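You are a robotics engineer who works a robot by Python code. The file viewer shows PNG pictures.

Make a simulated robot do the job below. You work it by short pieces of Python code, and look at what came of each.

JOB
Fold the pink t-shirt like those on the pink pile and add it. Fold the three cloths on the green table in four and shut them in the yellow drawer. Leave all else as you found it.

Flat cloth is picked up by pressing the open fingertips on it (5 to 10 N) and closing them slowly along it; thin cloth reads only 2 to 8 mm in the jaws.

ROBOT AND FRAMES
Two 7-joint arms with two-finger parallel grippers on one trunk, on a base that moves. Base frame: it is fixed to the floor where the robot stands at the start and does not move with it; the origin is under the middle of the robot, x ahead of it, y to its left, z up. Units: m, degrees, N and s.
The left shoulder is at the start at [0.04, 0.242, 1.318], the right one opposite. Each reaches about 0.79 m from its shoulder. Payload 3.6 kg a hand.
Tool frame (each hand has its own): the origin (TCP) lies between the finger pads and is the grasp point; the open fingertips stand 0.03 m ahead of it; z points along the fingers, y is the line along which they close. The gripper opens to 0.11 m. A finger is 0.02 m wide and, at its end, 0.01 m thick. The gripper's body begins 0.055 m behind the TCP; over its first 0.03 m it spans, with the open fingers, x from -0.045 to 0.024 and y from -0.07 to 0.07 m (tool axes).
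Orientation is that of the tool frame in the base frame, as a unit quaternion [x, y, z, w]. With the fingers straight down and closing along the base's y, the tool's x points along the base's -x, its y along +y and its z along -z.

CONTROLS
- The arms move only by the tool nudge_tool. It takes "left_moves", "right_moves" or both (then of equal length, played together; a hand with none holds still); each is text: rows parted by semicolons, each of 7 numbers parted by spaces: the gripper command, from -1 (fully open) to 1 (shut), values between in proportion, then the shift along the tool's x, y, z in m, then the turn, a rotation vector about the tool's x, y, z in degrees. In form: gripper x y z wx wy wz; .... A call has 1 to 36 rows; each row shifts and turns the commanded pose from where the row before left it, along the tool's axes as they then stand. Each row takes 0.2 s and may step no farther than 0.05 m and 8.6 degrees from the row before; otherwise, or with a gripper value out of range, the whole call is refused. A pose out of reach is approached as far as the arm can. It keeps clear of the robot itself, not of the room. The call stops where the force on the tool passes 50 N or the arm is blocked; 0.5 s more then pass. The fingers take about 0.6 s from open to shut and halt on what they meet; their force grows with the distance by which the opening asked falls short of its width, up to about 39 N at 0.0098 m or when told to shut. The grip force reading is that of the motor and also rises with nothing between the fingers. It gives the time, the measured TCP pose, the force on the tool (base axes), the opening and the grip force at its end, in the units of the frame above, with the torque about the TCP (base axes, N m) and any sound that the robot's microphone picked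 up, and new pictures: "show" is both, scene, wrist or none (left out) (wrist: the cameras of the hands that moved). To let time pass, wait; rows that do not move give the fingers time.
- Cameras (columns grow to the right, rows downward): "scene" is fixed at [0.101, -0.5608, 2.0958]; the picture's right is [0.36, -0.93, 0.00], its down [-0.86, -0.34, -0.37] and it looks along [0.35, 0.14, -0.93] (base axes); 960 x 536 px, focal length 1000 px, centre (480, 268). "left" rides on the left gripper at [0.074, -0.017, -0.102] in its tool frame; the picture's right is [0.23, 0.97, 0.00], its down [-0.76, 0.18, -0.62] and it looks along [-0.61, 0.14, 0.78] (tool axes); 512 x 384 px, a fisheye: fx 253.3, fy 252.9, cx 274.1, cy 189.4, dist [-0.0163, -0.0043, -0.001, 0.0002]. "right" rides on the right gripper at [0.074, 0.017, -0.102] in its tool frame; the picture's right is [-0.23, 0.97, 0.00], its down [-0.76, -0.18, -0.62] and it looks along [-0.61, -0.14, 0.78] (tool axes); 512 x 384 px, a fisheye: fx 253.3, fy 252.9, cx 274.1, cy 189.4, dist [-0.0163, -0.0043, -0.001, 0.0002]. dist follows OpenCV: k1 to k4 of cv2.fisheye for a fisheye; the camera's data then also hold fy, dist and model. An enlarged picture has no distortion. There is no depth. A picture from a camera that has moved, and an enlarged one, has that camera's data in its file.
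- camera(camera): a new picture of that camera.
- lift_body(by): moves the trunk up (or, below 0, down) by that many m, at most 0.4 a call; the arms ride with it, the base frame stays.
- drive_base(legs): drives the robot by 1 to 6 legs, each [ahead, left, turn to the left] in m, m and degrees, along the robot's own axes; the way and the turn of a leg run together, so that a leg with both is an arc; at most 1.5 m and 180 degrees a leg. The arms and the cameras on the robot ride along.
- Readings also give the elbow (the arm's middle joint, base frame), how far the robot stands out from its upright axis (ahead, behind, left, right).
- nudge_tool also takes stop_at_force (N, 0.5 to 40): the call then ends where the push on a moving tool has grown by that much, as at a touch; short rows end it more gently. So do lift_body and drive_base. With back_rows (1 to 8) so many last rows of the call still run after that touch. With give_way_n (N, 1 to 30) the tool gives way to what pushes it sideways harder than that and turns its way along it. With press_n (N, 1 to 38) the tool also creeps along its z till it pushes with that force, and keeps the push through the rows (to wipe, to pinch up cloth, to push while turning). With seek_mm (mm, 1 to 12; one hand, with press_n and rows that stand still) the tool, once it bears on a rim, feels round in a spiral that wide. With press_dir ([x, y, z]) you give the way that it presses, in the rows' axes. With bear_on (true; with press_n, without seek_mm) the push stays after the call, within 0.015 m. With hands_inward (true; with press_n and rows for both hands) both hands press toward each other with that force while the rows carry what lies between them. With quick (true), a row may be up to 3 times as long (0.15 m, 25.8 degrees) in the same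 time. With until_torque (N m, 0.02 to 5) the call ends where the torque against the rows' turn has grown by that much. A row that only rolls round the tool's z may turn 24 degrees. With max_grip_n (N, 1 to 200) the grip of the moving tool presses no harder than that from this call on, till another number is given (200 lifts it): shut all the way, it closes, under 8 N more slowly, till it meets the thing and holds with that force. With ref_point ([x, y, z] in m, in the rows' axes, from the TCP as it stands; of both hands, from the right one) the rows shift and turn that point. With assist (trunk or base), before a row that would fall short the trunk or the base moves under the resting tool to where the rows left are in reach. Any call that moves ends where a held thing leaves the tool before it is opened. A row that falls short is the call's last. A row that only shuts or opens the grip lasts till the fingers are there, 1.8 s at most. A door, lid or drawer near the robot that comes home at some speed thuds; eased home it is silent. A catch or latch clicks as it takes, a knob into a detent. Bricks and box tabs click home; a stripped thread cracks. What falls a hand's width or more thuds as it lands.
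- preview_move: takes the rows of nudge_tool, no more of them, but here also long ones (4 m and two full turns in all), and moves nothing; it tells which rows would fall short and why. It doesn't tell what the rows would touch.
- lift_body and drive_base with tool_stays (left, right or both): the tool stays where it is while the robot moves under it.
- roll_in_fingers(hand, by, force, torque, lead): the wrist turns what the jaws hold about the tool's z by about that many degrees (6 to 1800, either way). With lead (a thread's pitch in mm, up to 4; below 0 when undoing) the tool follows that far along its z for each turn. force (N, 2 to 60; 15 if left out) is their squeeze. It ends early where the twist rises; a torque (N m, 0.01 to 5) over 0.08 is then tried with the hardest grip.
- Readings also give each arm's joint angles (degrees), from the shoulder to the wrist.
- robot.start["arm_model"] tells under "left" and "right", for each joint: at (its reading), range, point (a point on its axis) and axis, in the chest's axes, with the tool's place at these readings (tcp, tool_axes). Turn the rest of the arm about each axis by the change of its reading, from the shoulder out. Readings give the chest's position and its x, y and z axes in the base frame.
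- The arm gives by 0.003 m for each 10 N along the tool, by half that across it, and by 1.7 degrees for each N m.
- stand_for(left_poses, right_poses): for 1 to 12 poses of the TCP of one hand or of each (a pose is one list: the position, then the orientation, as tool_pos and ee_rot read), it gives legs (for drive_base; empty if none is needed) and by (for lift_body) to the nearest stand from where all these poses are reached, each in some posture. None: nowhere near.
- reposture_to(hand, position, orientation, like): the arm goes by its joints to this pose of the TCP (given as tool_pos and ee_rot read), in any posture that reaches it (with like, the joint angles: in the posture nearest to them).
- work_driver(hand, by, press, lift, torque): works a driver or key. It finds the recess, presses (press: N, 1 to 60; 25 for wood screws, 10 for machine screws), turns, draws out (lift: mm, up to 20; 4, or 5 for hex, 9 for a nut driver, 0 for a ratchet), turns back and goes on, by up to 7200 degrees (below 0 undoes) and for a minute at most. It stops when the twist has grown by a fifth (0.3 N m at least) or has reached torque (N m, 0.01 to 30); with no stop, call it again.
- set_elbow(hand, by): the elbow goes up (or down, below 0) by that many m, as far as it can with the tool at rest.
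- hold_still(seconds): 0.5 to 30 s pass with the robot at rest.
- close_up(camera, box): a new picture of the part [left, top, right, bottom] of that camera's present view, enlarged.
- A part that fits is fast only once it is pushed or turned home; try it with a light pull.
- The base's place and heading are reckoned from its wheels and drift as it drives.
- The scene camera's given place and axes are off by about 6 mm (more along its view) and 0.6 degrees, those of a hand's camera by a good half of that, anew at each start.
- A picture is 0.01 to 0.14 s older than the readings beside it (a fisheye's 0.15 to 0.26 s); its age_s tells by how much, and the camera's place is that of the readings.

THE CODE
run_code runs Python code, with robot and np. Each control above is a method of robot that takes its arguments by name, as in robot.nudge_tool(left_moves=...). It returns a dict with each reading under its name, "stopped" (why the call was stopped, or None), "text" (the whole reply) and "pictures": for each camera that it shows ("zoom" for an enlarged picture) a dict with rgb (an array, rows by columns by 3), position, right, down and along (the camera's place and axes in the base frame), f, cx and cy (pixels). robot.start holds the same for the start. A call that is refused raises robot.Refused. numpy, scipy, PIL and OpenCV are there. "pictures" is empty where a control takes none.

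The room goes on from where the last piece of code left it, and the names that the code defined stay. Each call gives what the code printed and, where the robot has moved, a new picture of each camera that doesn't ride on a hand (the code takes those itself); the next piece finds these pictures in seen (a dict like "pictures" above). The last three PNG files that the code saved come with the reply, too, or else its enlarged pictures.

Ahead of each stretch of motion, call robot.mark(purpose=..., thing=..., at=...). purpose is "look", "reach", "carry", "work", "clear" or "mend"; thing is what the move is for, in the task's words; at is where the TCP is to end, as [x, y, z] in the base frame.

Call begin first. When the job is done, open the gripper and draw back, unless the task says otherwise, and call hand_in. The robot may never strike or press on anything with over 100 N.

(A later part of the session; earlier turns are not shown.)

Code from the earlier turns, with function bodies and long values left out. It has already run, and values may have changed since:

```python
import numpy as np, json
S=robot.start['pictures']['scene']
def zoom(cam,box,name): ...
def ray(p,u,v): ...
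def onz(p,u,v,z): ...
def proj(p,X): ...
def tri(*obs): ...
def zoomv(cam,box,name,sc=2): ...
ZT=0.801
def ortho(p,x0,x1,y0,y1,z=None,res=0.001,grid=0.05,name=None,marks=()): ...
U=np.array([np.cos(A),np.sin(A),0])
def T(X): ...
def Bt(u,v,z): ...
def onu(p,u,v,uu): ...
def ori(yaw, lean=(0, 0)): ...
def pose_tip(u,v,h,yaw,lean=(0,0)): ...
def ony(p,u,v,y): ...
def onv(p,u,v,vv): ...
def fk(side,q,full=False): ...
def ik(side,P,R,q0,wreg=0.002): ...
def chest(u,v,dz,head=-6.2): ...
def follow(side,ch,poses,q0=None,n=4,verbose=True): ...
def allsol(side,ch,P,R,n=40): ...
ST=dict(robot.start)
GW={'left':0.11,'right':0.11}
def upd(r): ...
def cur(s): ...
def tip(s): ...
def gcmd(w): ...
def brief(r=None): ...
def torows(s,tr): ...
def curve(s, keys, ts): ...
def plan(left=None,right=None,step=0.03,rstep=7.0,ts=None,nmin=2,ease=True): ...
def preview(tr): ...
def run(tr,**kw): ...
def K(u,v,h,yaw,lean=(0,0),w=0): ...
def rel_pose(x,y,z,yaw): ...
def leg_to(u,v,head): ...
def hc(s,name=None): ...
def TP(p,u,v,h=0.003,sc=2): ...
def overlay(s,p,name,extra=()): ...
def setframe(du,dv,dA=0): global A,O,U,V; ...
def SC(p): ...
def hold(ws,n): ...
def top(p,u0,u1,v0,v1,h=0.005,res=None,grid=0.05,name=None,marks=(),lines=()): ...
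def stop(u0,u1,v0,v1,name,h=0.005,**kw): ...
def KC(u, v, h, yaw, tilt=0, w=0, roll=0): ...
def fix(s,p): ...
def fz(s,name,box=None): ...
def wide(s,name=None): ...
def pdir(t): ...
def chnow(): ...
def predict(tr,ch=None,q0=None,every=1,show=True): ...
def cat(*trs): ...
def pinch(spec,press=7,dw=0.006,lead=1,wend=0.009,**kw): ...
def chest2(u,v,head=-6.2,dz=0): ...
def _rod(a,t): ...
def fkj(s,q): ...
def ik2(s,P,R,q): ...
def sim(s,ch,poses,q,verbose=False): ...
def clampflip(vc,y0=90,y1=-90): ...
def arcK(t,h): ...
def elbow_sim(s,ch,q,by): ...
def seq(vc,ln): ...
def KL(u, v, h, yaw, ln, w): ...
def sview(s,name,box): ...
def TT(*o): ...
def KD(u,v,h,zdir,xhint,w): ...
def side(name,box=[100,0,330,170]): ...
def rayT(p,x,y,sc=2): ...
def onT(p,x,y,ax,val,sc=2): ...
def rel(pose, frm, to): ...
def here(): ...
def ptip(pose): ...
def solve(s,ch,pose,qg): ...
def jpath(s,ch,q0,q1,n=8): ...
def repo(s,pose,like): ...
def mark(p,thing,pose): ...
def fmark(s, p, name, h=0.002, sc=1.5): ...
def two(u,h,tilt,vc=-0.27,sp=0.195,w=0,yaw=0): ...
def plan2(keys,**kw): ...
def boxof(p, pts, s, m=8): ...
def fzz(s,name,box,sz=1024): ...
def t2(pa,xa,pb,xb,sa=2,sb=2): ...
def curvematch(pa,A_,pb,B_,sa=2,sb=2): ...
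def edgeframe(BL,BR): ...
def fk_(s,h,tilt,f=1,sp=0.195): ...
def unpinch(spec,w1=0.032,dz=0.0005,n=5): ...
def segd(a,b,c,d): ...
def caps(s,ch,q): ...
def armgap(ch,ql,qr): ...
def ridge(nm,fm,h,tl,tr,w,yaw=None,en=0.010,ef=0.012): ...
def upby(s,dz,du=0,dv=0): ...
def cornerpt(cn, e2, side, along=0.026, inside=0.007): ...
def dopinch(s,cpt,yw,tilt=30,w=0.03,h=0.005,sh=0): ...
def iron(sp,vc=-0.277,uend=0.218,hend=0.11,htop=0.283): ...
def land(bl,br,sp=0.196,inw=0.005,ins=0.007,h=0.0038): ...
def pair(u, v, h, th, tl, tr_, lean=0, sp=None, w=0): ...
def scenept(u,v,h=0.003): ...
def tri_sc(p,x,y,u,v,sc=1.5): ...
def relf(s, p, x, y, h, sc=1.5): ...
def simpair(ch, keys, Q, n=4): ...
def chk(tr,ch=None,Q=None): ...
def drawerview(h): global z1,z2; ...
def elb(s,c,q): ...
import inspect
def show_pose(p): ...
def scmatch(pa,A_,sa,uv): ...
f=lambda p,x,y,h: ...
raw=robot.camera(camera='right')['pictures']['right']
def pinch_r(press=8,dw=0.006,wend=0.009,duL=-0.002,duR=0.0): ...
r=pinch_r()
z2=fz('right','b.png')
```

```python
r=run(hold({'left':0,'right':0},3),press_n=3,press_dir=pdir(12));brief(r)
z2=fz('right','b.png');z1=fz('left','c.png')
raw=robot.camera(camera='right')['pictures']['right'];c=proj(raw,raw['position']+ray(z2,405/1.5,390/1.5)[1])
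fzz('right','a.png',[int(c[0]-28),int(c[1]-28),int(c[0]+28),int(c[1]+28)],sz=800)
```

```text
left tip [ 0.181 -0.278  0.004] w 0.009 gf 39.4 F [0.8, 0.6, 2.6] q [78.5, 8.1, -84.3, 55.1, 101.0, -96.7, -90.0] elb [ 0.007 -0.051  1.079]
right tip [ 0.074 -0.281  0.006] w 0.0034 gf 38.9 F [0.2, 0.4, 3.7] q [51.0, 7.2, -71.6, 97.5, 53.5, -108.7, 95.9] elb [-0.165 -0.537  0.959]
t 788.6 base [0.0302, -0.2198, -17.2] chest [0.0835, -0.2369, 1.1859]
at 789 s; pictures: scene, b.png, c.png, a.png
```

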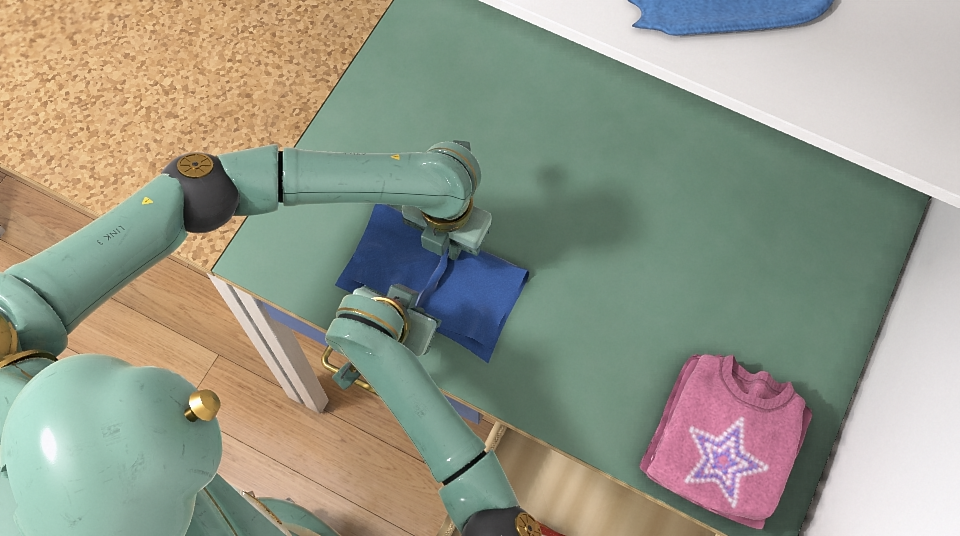

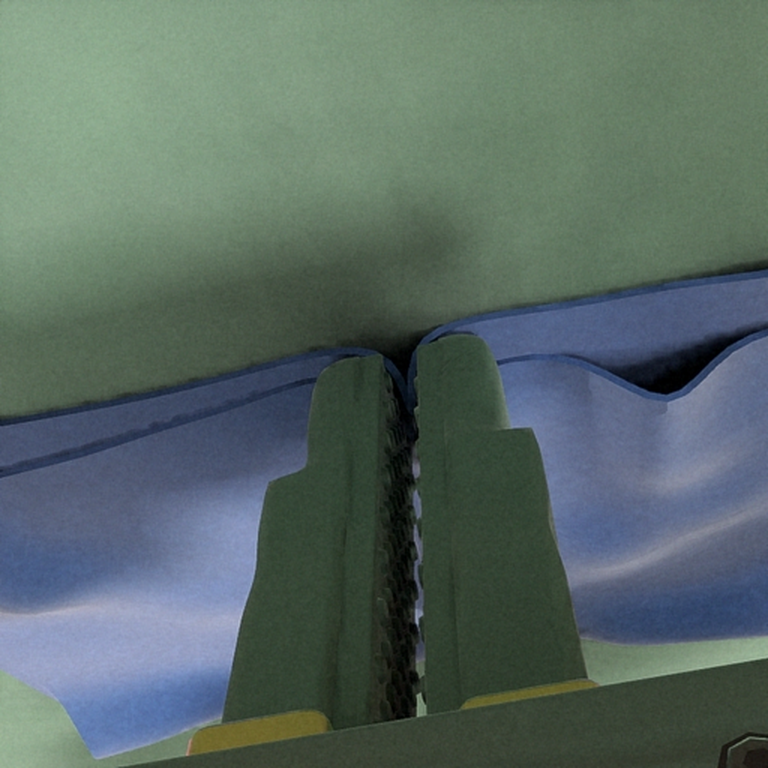

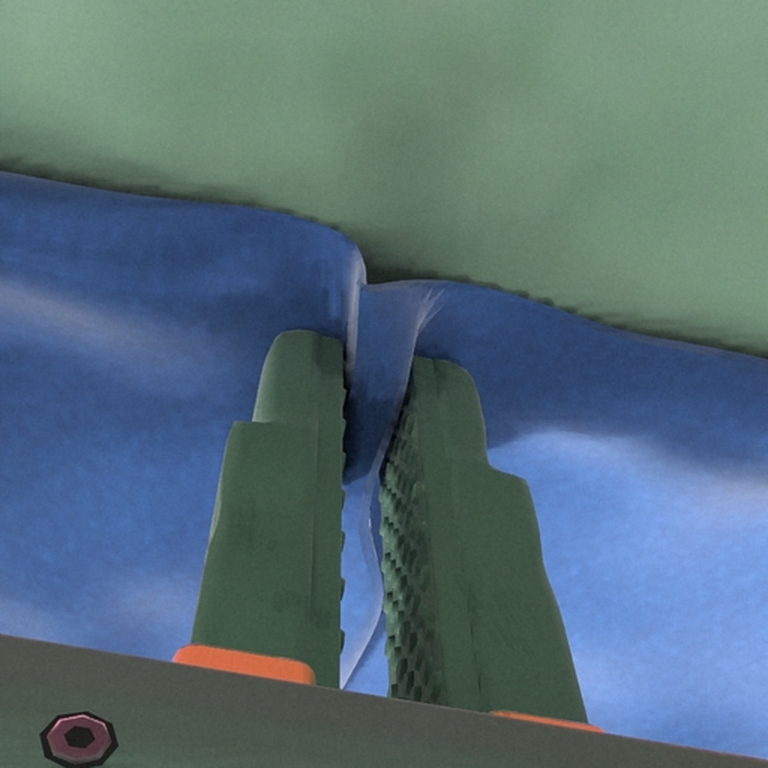

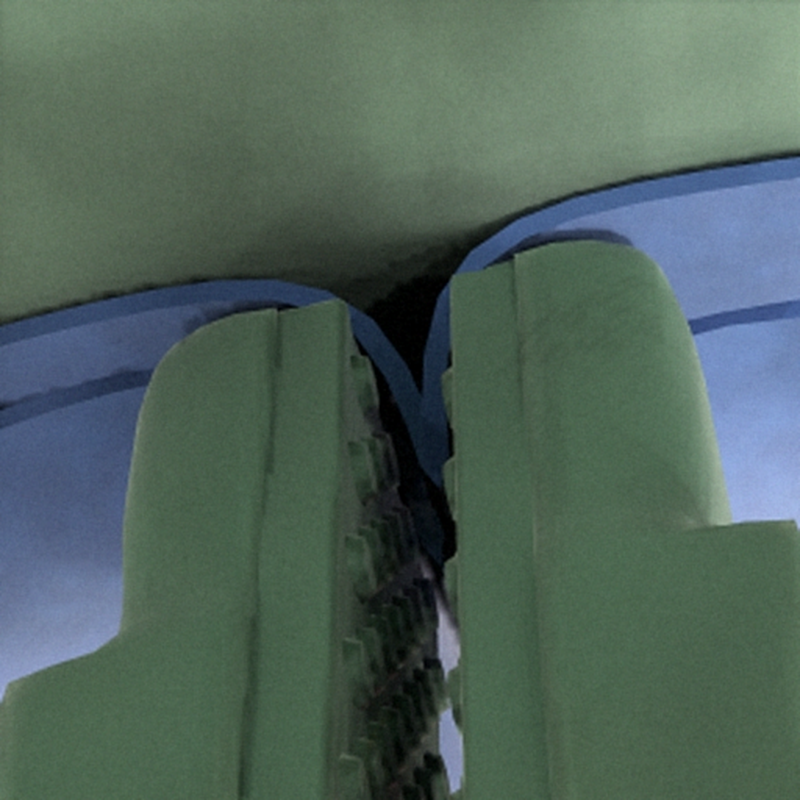

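```python
tL,tR=tip('left'),tip('right');d=tL-tR;SP=float(np.linalg.norm(d[:2]))-0.002;th0=np.degrees(np.arctan2(d[1],d[0]));mid=(tL+tR)/2;print(SP,th0,mid)
ks=[pair(mid[0],mid[1],0.05,th0,0,26)]
tr=plan2(ks,step=0.012);Q=chk(tr)
mark('work','blue cloth',pair(mid[0],mid[1],0.16,th0,0,24)[0])
r=run(tr);brief(r)
z2=fz('right','b.png');z1=fz('left','c.png');p=stop(0.0,0.25,-0.45,-0.11,'a.png')
```

```text
0.1050420478129973 1.6060029892822505 [ 0.1275 -0.2795  0.005 ]
{'err': 0, 'mar': 28, 'gap': (np.float64(0.072), 'wrist', 'body'), 'elb': -0.537, 'step': 3} {'left': [83.0, 10.0, -84.0, 60.0, 107.0, -103.0, -85.0], 'right': [54.0, 5.0, -67.0, 100.0, 64.0, -120.0, 100.0]} rows 5
left tip [ 0.18  -0.278  0.049] w 0.0087 gf 39.0 F [0.0, 0.5, -0.6] q [82.4, 9.9, -83.0, 59.8, 106.8, -103.6, -85.7] elb [ 0.015 -0.043  1.1  ]
right tip [ 0.075 -0.281  0.049] w 0.0034 gf 38.6 F [0.3, 0.0, 0.4] q [53.2, 5.1, -66.5, 100.2, 63.2, -120.2, 99.5] elb [-0.154 -0.529  0.969]
t 790.1 base [0.0302, -0.2198, -17.2] chest [0.0838, -0.2372, 1.186]
at 790 s; pictures: scene, b.png, c.png, a.png
```

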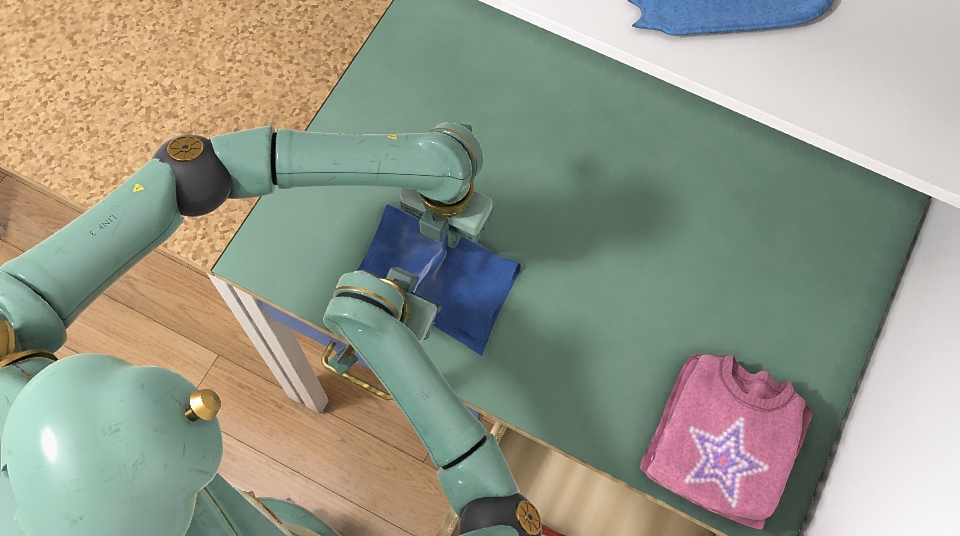

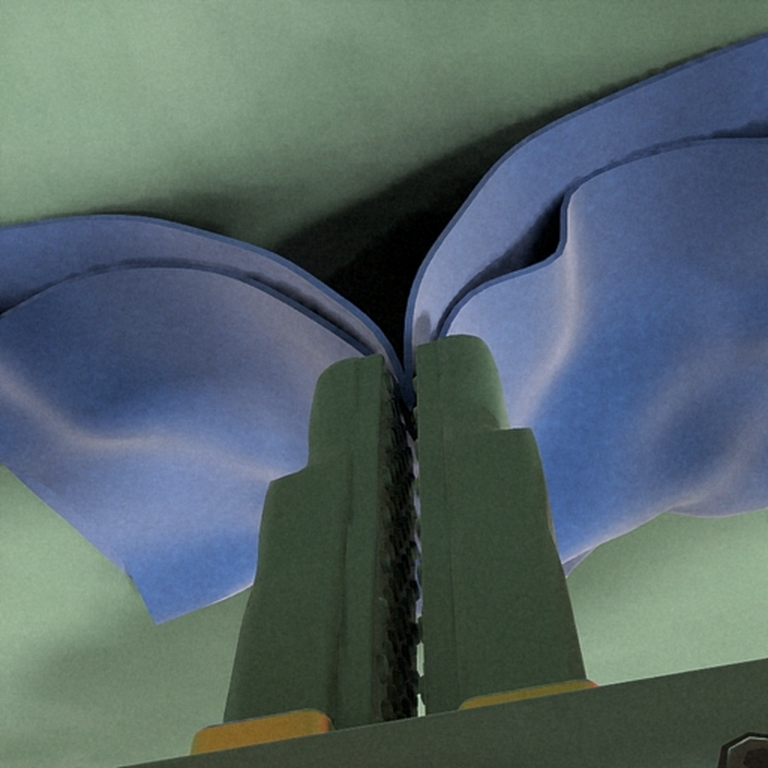

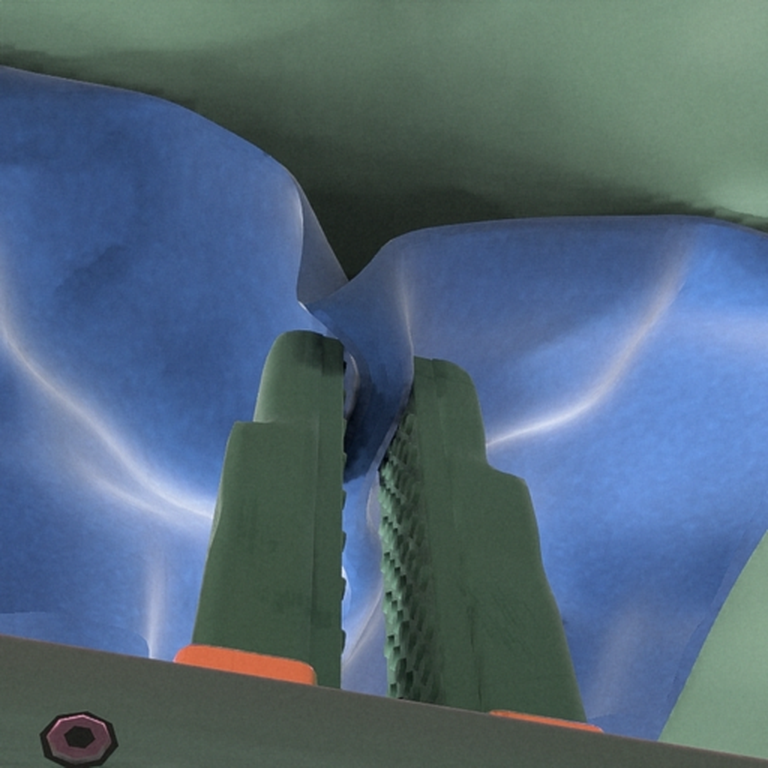

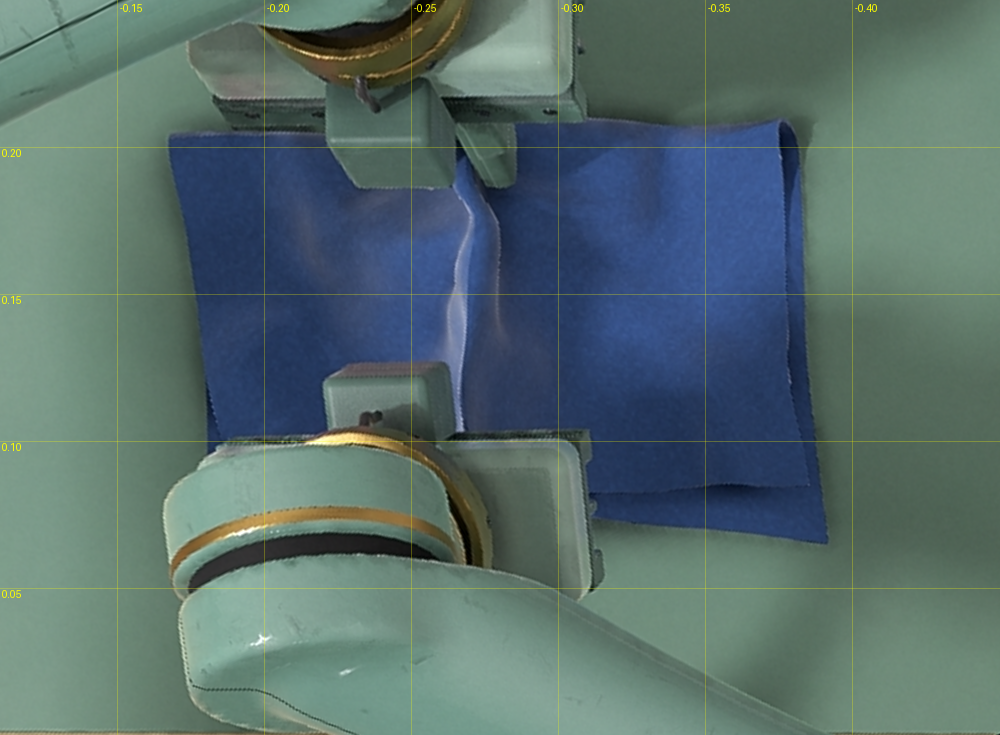

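```python
ks=[pair(mid[0],mid[1],0.115,th0+1,0,25),pair(0.129,-0.281,0.16,12,0,23)]
tr=plan2(ks,step=0.014);Q=chk(tr)
carry=[pair(0.122,-0.297,0.165,35,0,21),pair(0.085,-0.333,.165,80,0,19),pair(0.05,-0.365,.165,121,0,18)]
print(simpair(chnow(),carry,Q))
r=run(tr);brief(r)
z2=fz('right','b.png');z1=fz('left','c.png');w1=wide('right','a.png')
```

```text
{'err': 0, 'mar': 23, 'gap': (np.float64(0.066), 'wrist', 'body'), 'elb': -0.535, 'step': 4} {'left': [95.0, 14.0, -83.0, 67.0, 122.0, -115.0, -66.0], 'right': [64.0, 4.0, -57.0, 105.0, 93.0, -141.0, 103.0]} rows 10
({'left': array([ 113.57536389,   10.47971919, -106.63000805,   98.32405513,  129.23789512,  -88.82189834,   61.94916437]), 'right': array([  68.50511823,   14.11697933,  -41.85056645,   82.65370053,  142.33715387, -161.11755443,   -5.81916631])}, {'err': 0.0, 'mar': 3.0, 'gap': 0.054, 'elb': -0.594})
left tip [ 0.181 -0.269  0.16 ] w 0.0087 gf 39.2 F [0.0, 0.4, -0.6] q [94.3, 13.9, -82.8, 67.2, 122.1, -115.2, -65.7] elb [ 0.028 -0.024  1.164]
right tip [ 0.078 -0.291  0.159] w 0.0034 gf 38.8 F [0.3, 0.5, 0.2] q [65.0, 4.7, -58.1, 105.2, 93.1, -140.3, 104.4] elb [-0.113 -0.537  1.023]
t 792.9 base [0.0302, -0.2198, -17.2] chest [0.0839, -0.2372, 1.1856]
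at 793 s; pictures: scene, b.png, c.png, a.png
```

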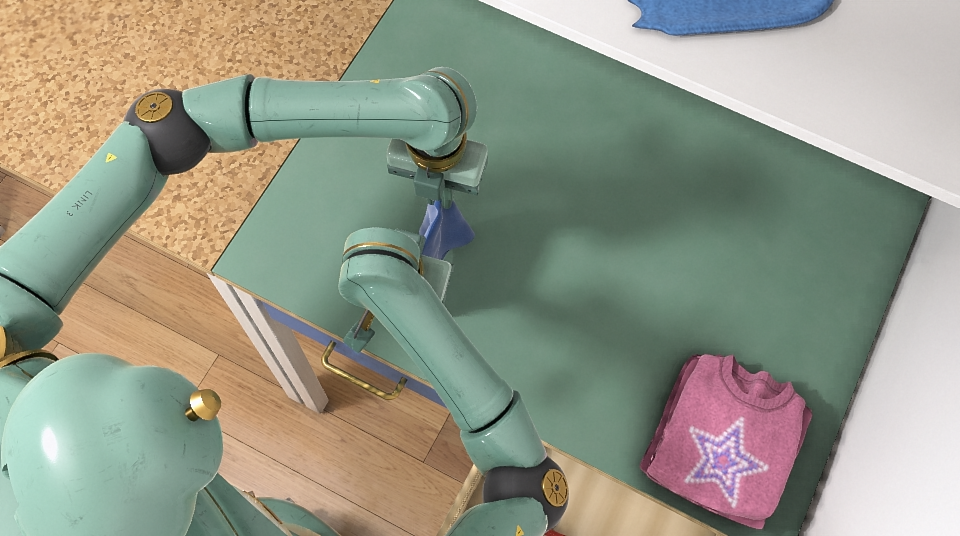

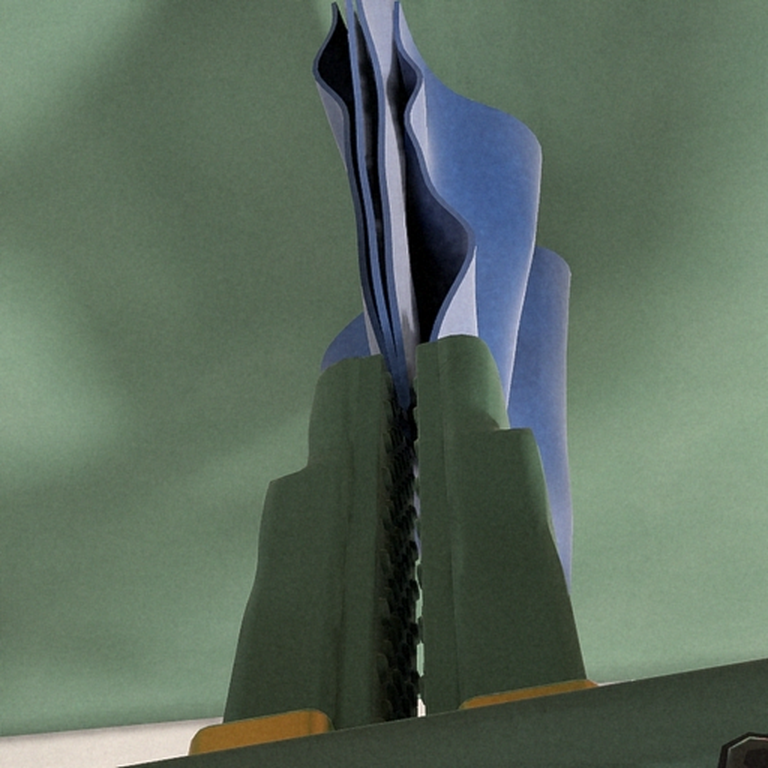

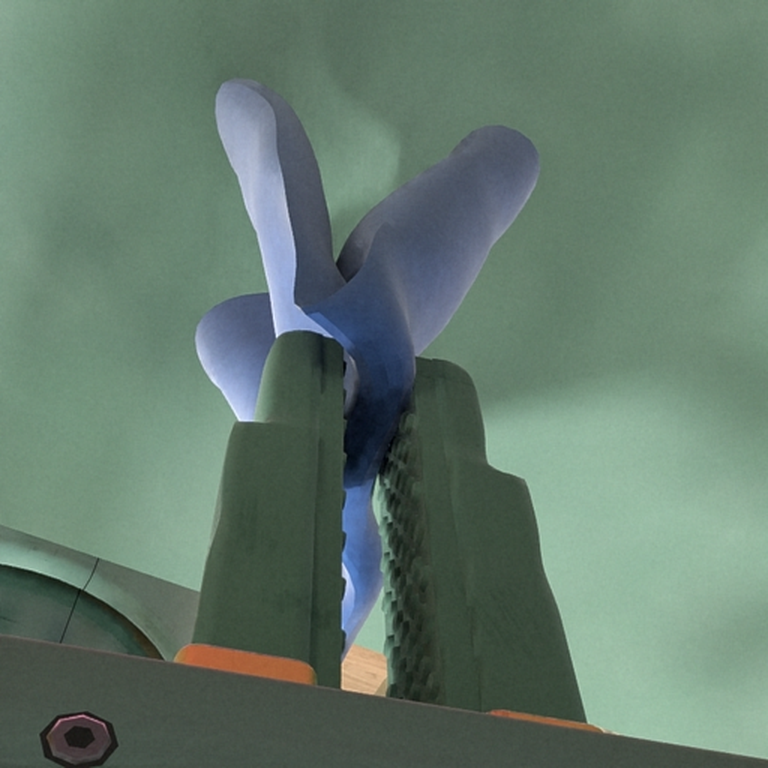

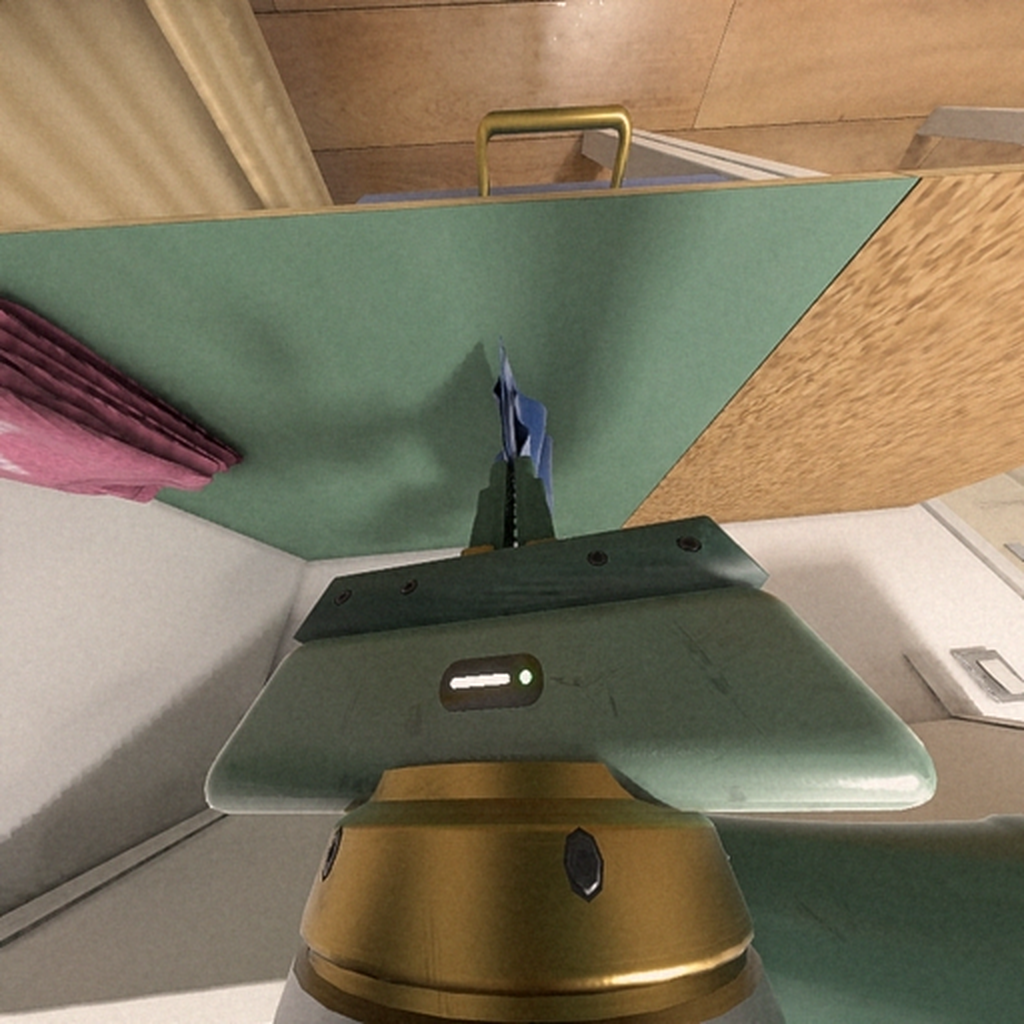

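```python
carry=[pair(0.120,-0.297,0.165,35,0,21),pair(0.083,-0.334,.165,80,0,19),pair(0.045,-0.369,.165,119,0,18)]
tr=plan2(carry,step=0.016,rstep=6);Q=chk(tr)
mark('carry','blue cloth',pair(-0.19,-0.566,-0.09,90,0,18,8)[0])
r=run(tr);brief(r)
if not r['stopped'] and ST['left_gripper_width']>0.003 and ST['right_gripper_width']>0.003:
    r=upd(robot.drive_base(legs=[[0,0,-29.0]]));brief(r);print(r['stopped'],here())
w1=wide('right','a.png');w2=wide('left','b.png')
```

```text
{'err': 0, 'mar': 4, 'gap': (np.float64(0.055), 'wrist', 'wrist'), 'elb': -0.603, 'step': 8} {'left': [113.0, 10.0, -106.0, 98.0, 129.0, -90.0, 61.0], 'right': [68.0, 16.0, -42.0, 85.0, 142.0, -160.0, -4.0]} rows 19
left tip [ 0.019 -0.324  0.165] w 0.0031 gf 39.6 F [0.8, -1.1, -0.7] q [113.9, 9.7, -106.7, 98.4, 129.5, -88.6, 60.3] elb [ 0.018 -0.043  1.258]
right tip [ 0.07  -0.415  0.165] w 0.0031 gf 39.2 F [-0.4, 1.4, 0.3] q [73.5, 21.4, -52.5, 85.9, 135.0, -139.6, -18.6] elb [-0.121 -0.628  1.073]
t 797.5 base [0.0302, -0.2198, -17.2] chest [0.084, -0.2371, 1.1856]
left tip [-0.078 -0.518  0.165] w 0.0031 gf 38.3 F [0.4, -1.0, -0.6] q [113.9, 9.7, -106.7, 98.4, 129.5, -88.6, 60.3] elb [ 0.057 -0.272  1.258]
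right tip [-0.077 -0.622  0.165] w 0.0031 gf 38.9 F [0.7, 1.2, 0.3] q [73.5, 21.4, -52.5, 85.9, 135.0, -139.8, -18.6] elb [-0.349 -0.715  1.073]
t 799.5 base [0.0298, -0.2227, -46.5] chest [0.07, -0.2604, 1.1858]
None (np.float64(-0.40530615922649105), np.float64(-0.2354871283861458), -46.5)
at 800 s; pictures: scene, a.png, b.png
```

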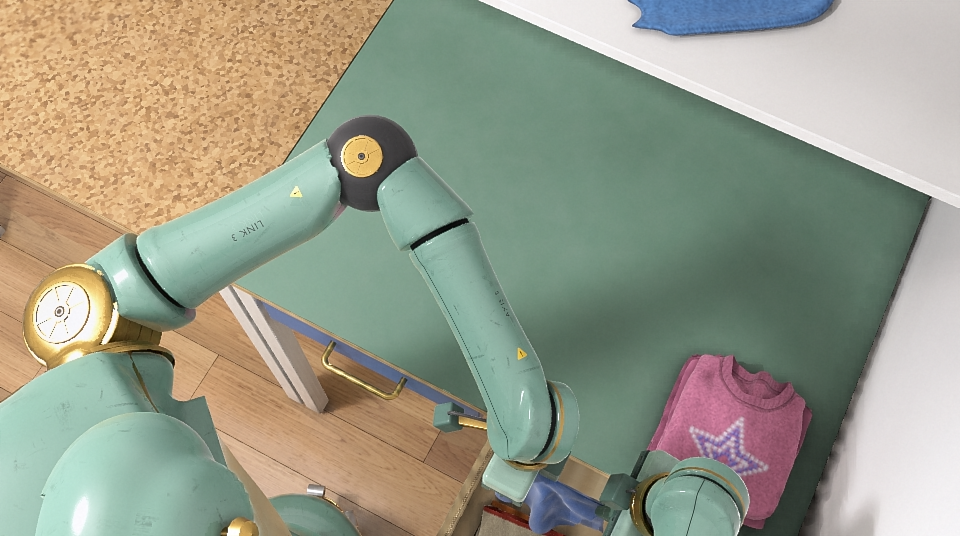

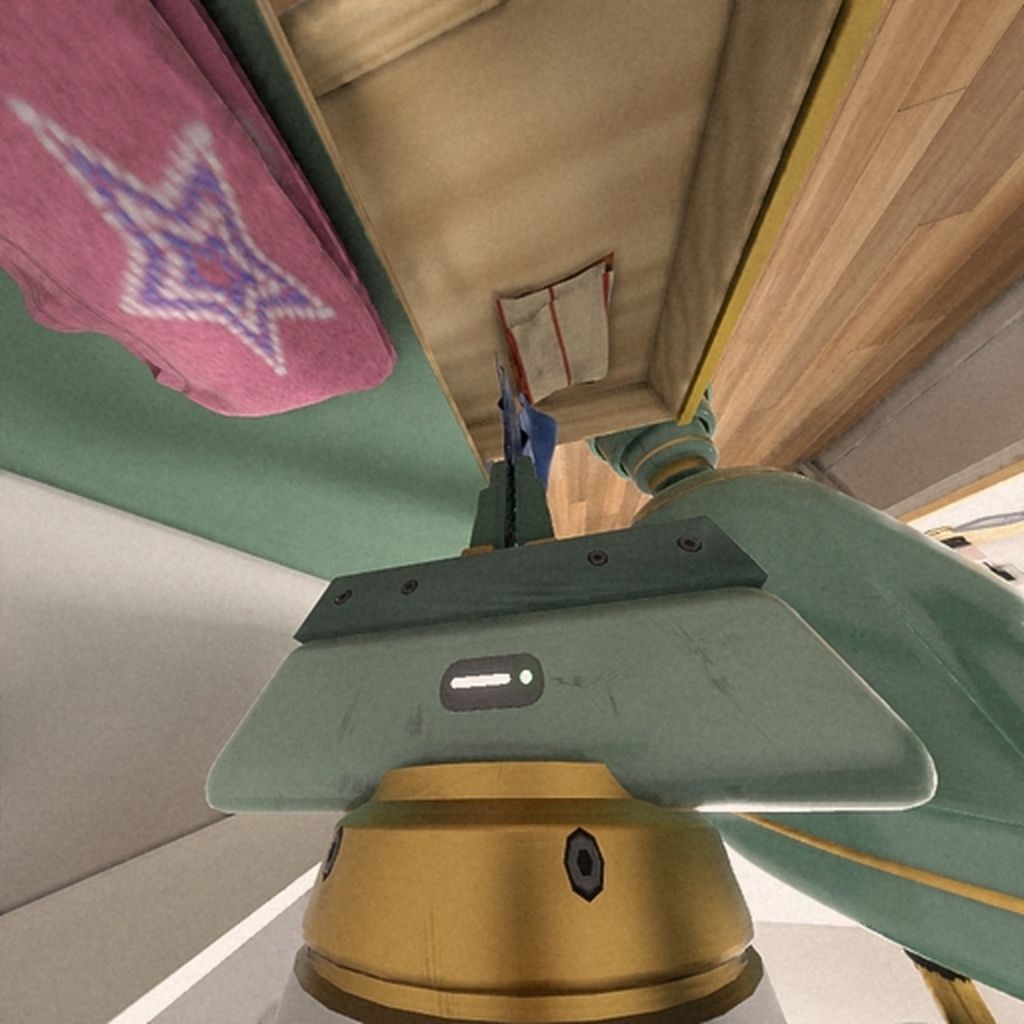

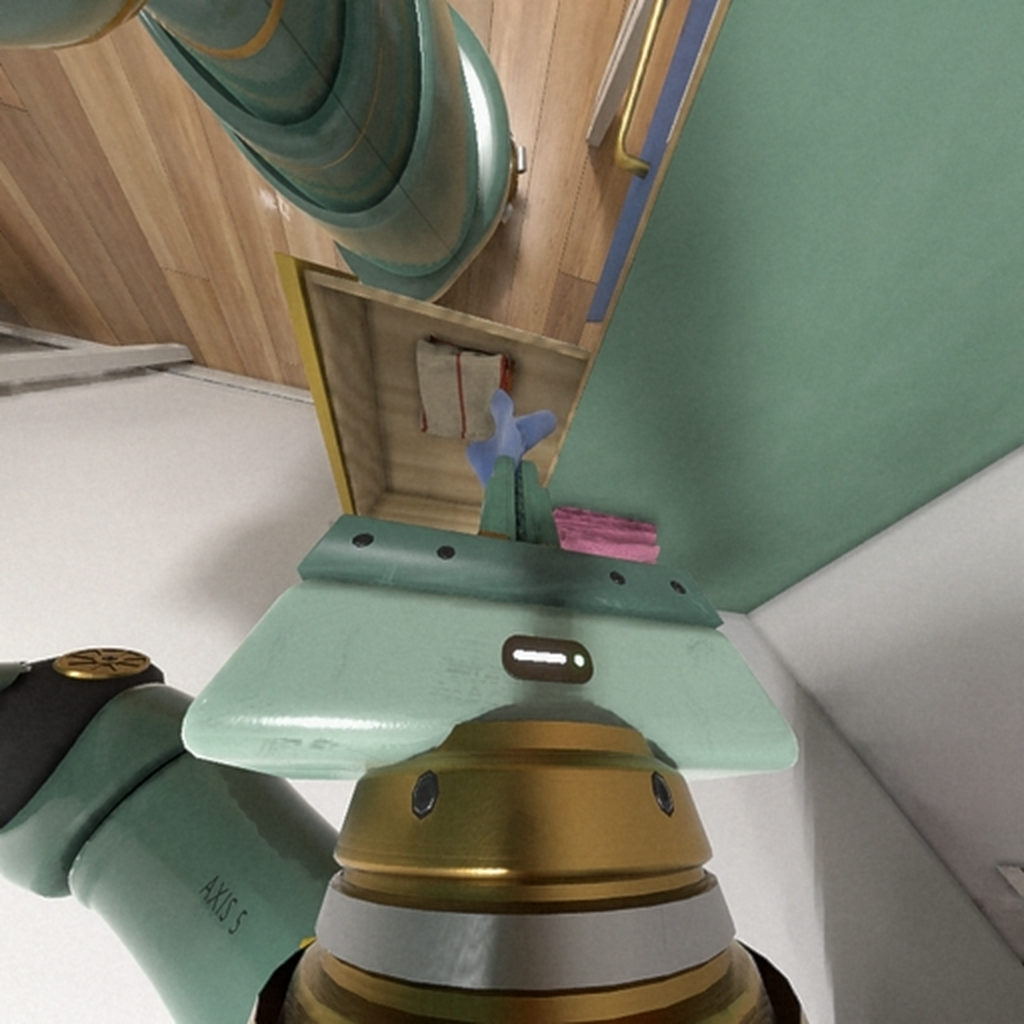

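```python
z1=fz('left','b.png');z2=fz('right','c.png')
p=stop(-0.15,0.1,-0.7,-0.45,'a.png',h=0.1)
```

```text
at 801 s; pictures: b.png, c.png, a.png
```

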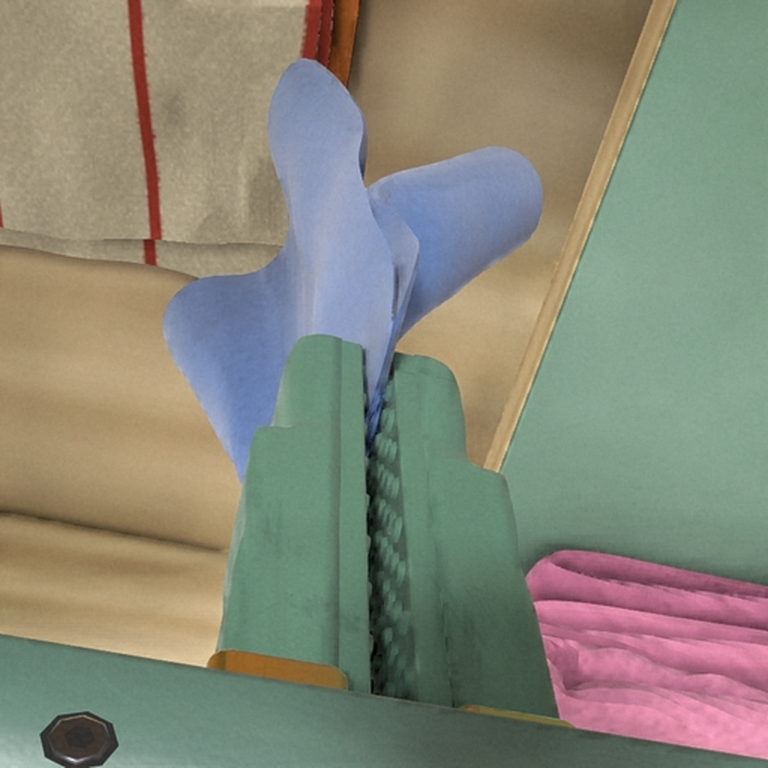

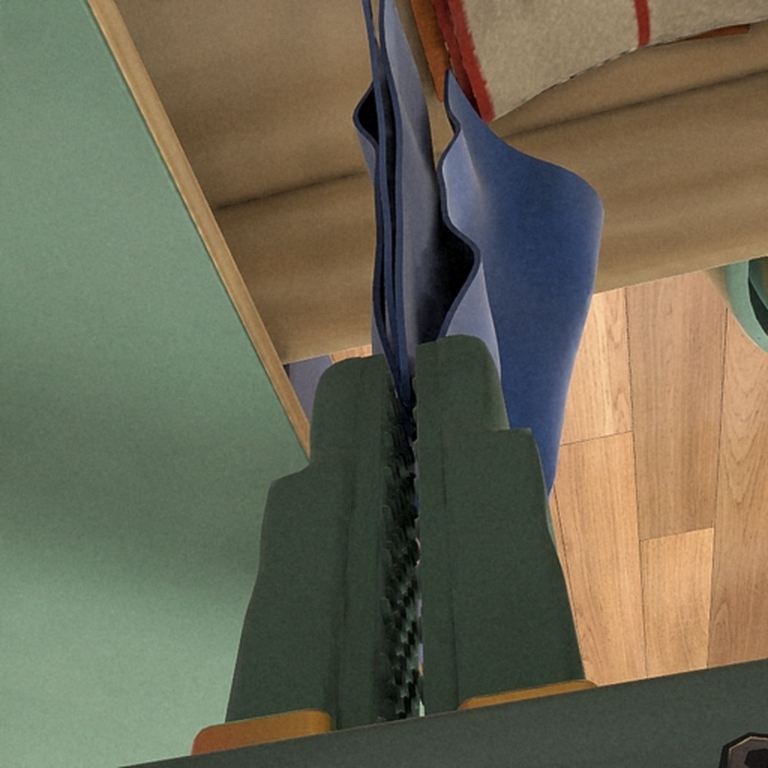

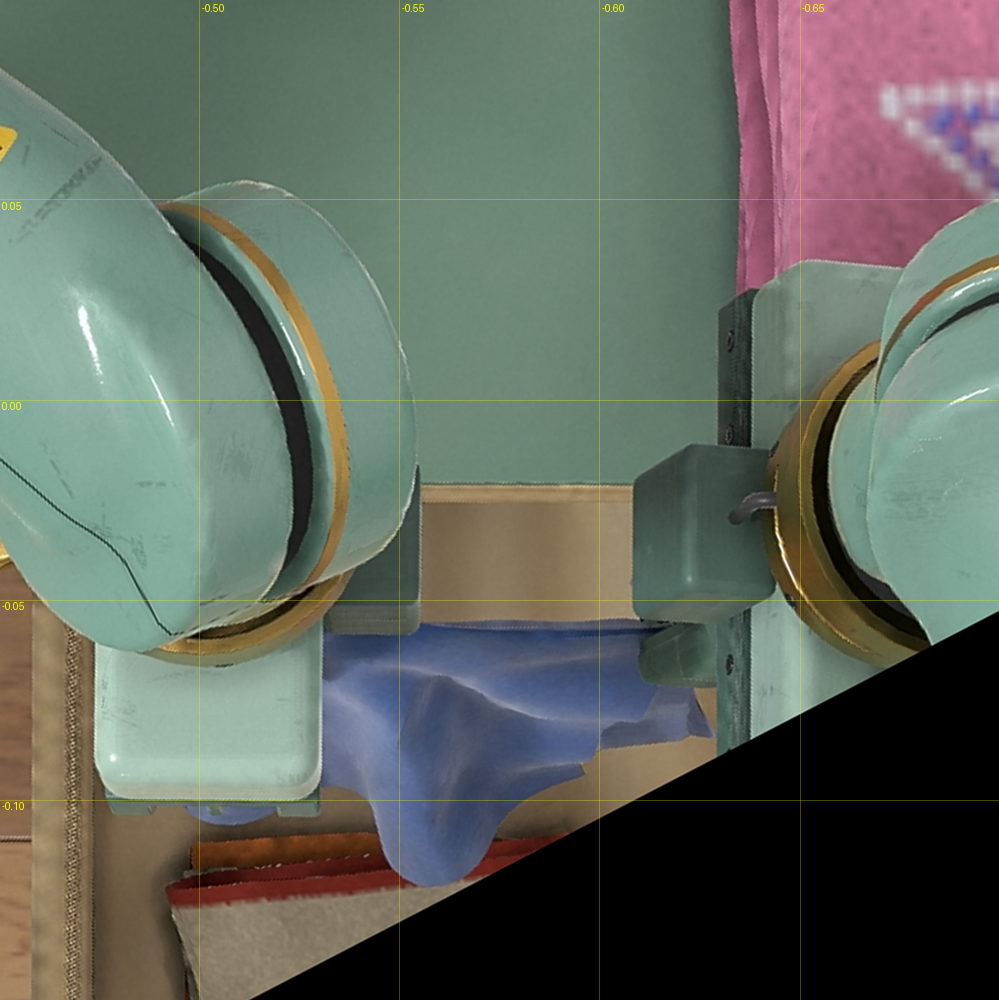

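```python
Q0={s:np.array(ST[s+'_joint angles']) for s in('left','right')}
for tl_,tr_ in ((0,18),(-8,18),(-12,18),(-12,22),(-16,24),(-16,28)):
    lay=[pair(u,-0.566,h,90,tl_,tr_,le) for u,h,le in [(-0.052,0.085,4),(-0.048,0.034,7),(-0.064,0.012,8),(-0.095,-0.009,9),(-0.14,-0.045,9),(-0.197,-0.09,8)]]
    Q=dict(Q0);g=[]
    for k in lay:
        Q,o=simpair(chnow(),[k],Q);g.append((o['gap'],o['mar'],o['err']))
    print(tl_,tr_,g,armgap(chnow(),Q['left'],Q['right']))
```

```text
0 18 [(0.054, 25.0, 0.0), (0.054, 30.0, 0.0), (0.054, 27.0, 0.0), (0.054, 22.0, 0.0), (0.054, 16.0, 0.0), (0.054, 8.0, 0.0)] (np.float64(0.054), 'wrist', 'wrist')
-8 18 [(0.034, 25.0, 0.0), (0.034, 25.0, 0.0), (0.034, 22.0, 0.0), (0.034, 17.0, 0.0), (0.034, 11.0, 0.0), (0.034, 4.0, 0.0)] (np.float64(0.034), 'wrist', 'wrist')
-12 18 [(0.023, 24.0, 0.0), (0.023, 22.0, 0.0), (0.023, 19.0, 0.0), (0.023, 15.0, 0.0), (0.023, 9.0, 0.0), (0.023, 4.0, 0.0)] (np.float64(0.023), 'wrist', 'wrist')
-12 22 [(0.033, 24.0, 0.0), (0.033, 22.0, 0.0), (0.033, 19.0, 0.0), (0.033, 15.0, 0.0), (0.033, 9.0, 0.0), (0.033, 4.0, 0.0)] (np.float64(0.033), 'wrist', 'wrist')
-16 24 [(0.026, 21.0, 0.0), (0.026, 19.0, 0.0), (0.026, 16.0, 0.0), (0.026, 12.0, 0.0), (0.026, 6.0, 0.0), (0.026, 3.0, 0.0)] (np.float64(0.026), 'wrist', 'wrist')
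-16 28 [(0.036, 21.0, 0.0), (0.036, 19.0, 0.0), (0.036, 16.0, 0.0), (0.036, 12.0, 0.0), (0.036, 6.0, 0.0), (0.036, 3.0, 0.0)] (np.float64(0.036), 'wrist', 'wrist')
at 801 s; pictures: none, as the robot has not moved
```

```python
SP0=SP;SP=SP0+0.001
ks=[pair(-0.062,-0.567,0.10,90,-12,19,2)]
tr=plan2(ks,step=0.013,rstep=2.5);Q=chk(tr)
r=run(tr);brief(r)
z1=fz('left','b.png');z2=fz('right','c.png')
p=stop(-0.15,0.1,-0.7,-0.45,'a.png',h=0.03)
```

```text
{'err': 0, 'mar': 24, 'gap': (np.float64(0.027), 'wrist', 'wrist'), 'elb': -0.713, 'step': 3} {'left': [107.0, 2.0, -113.0, 84.0, 134.0, -95.0, 57.0], 'right': [63.0, 16.0, -46.0, 81.0, 120.0, -137.0, -29.0]} rows 7
left tip [-0.062 -0.515  0.1  ] w 0.0031 gf 39.2 F [0.3, -1.5, -0.4] q [107.0, 1.6, -113.3, 84.3, 134.6, -95.5, 56.8] elb [ 0.034 -0.31   1.218]
right tip [-0.062 -0.62   0.1  ] w 0.0031 gf 39.2 F [0.4, 1.8, 0.2] q [62.9, 16.0, -45.5, 81.2, 119.7, -137.0, -28.9] elb [-0.346 -0.684  1.022]
t 802.8 base [0.0298, -0.2228, -46.5] chest [0.0695, -0.2606, 1.186]
at 803 s; pictures: scene, b.png, c.png, a.png
```

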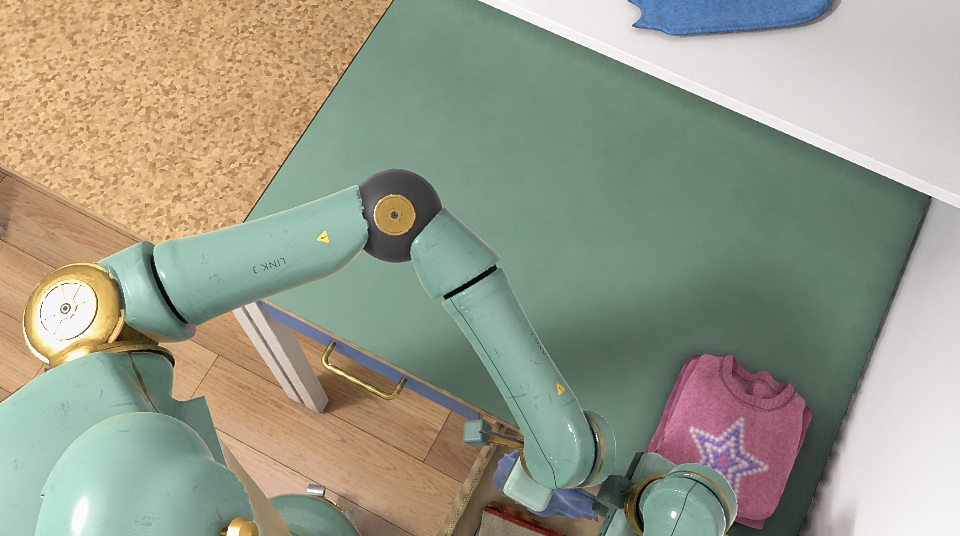

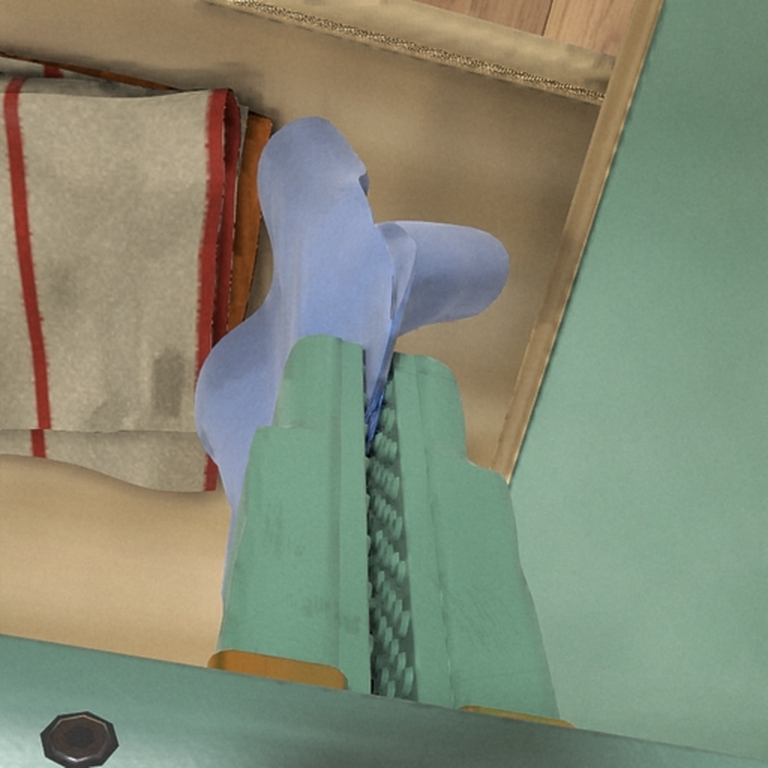

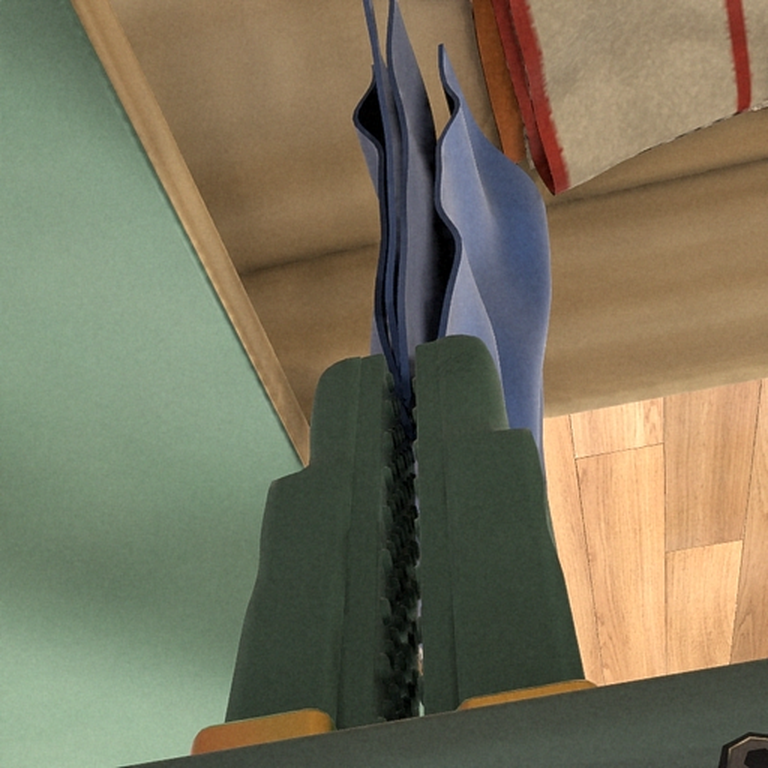

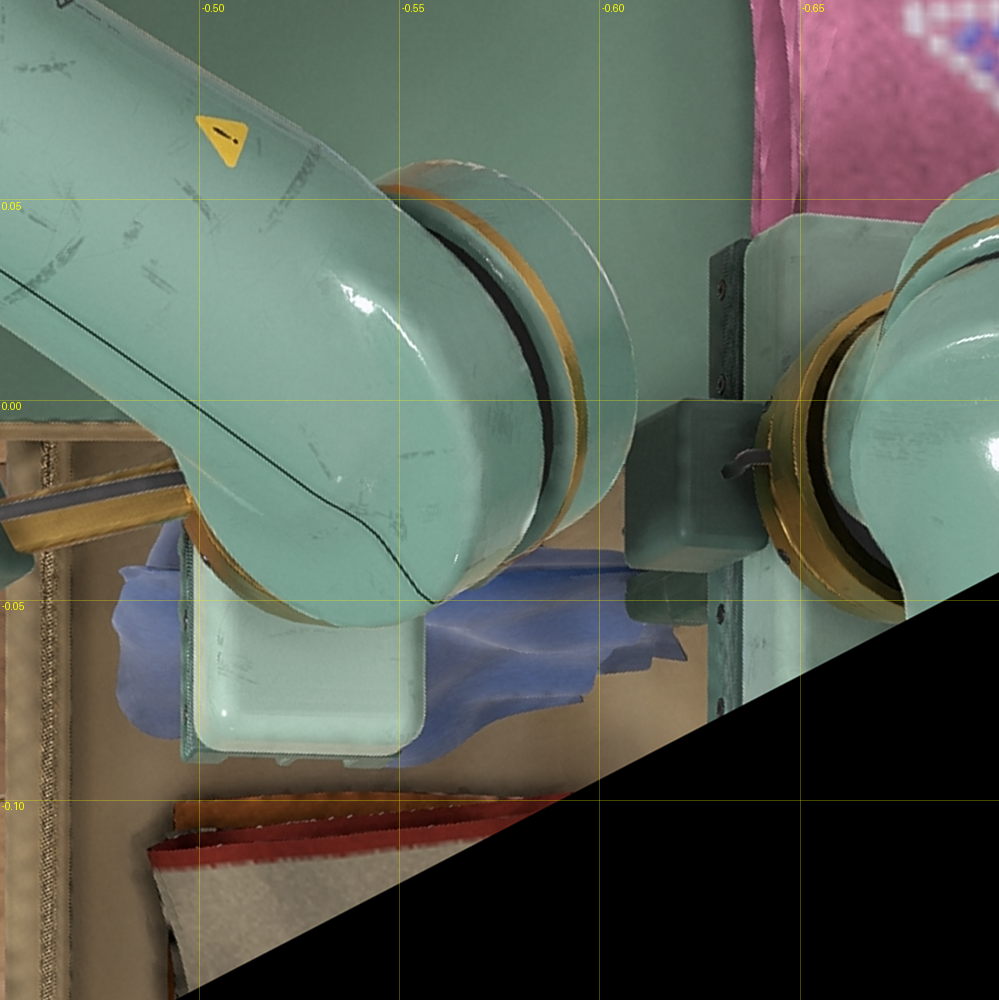

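```python
zr=fzz('right','b.png',[200,0,400,200]);zl=fzz('left','c.png',[170,30,370,230])
def sc_px(u,v,h): return proj(SC(S),Bt(u,v,ZT+h))
q=sc_px(-0.075,-0.596,0.03);print(TT((z2,441/1.5,45/1.5),(SC(S),q[0],q[1])))
print('stack via left',[T(onz(z1,x/1.5,y/1.5,ZT-0.113))[:2].round(3).tolist() for x,y in [(233,89),(216,490),(10,80)]], 'orange',T(onz(z1,272/1.5,120/1.5,ZT-0.128))[:2].round(3))
print('stack via right',[T(onz(z2,x/1.5,y/1.5,ZT-0.115))[:2].round(3).tolist() for x,y in [(556,195),(510,5)]])
```

```text
([np.float64(-0.067), np.float64(-0.598), np.float64(-0.031)], [0.0024, 0.0024])
stack via left [[-0.093, -0.484], [-0.076, -0.623], [-0.162, -0.497]] orange [-0.079 -0.491]
stack via right [[-0.096, -0.484], [-0.089, -0.557]]
at 803 s; pictures: b.png, c.png
```

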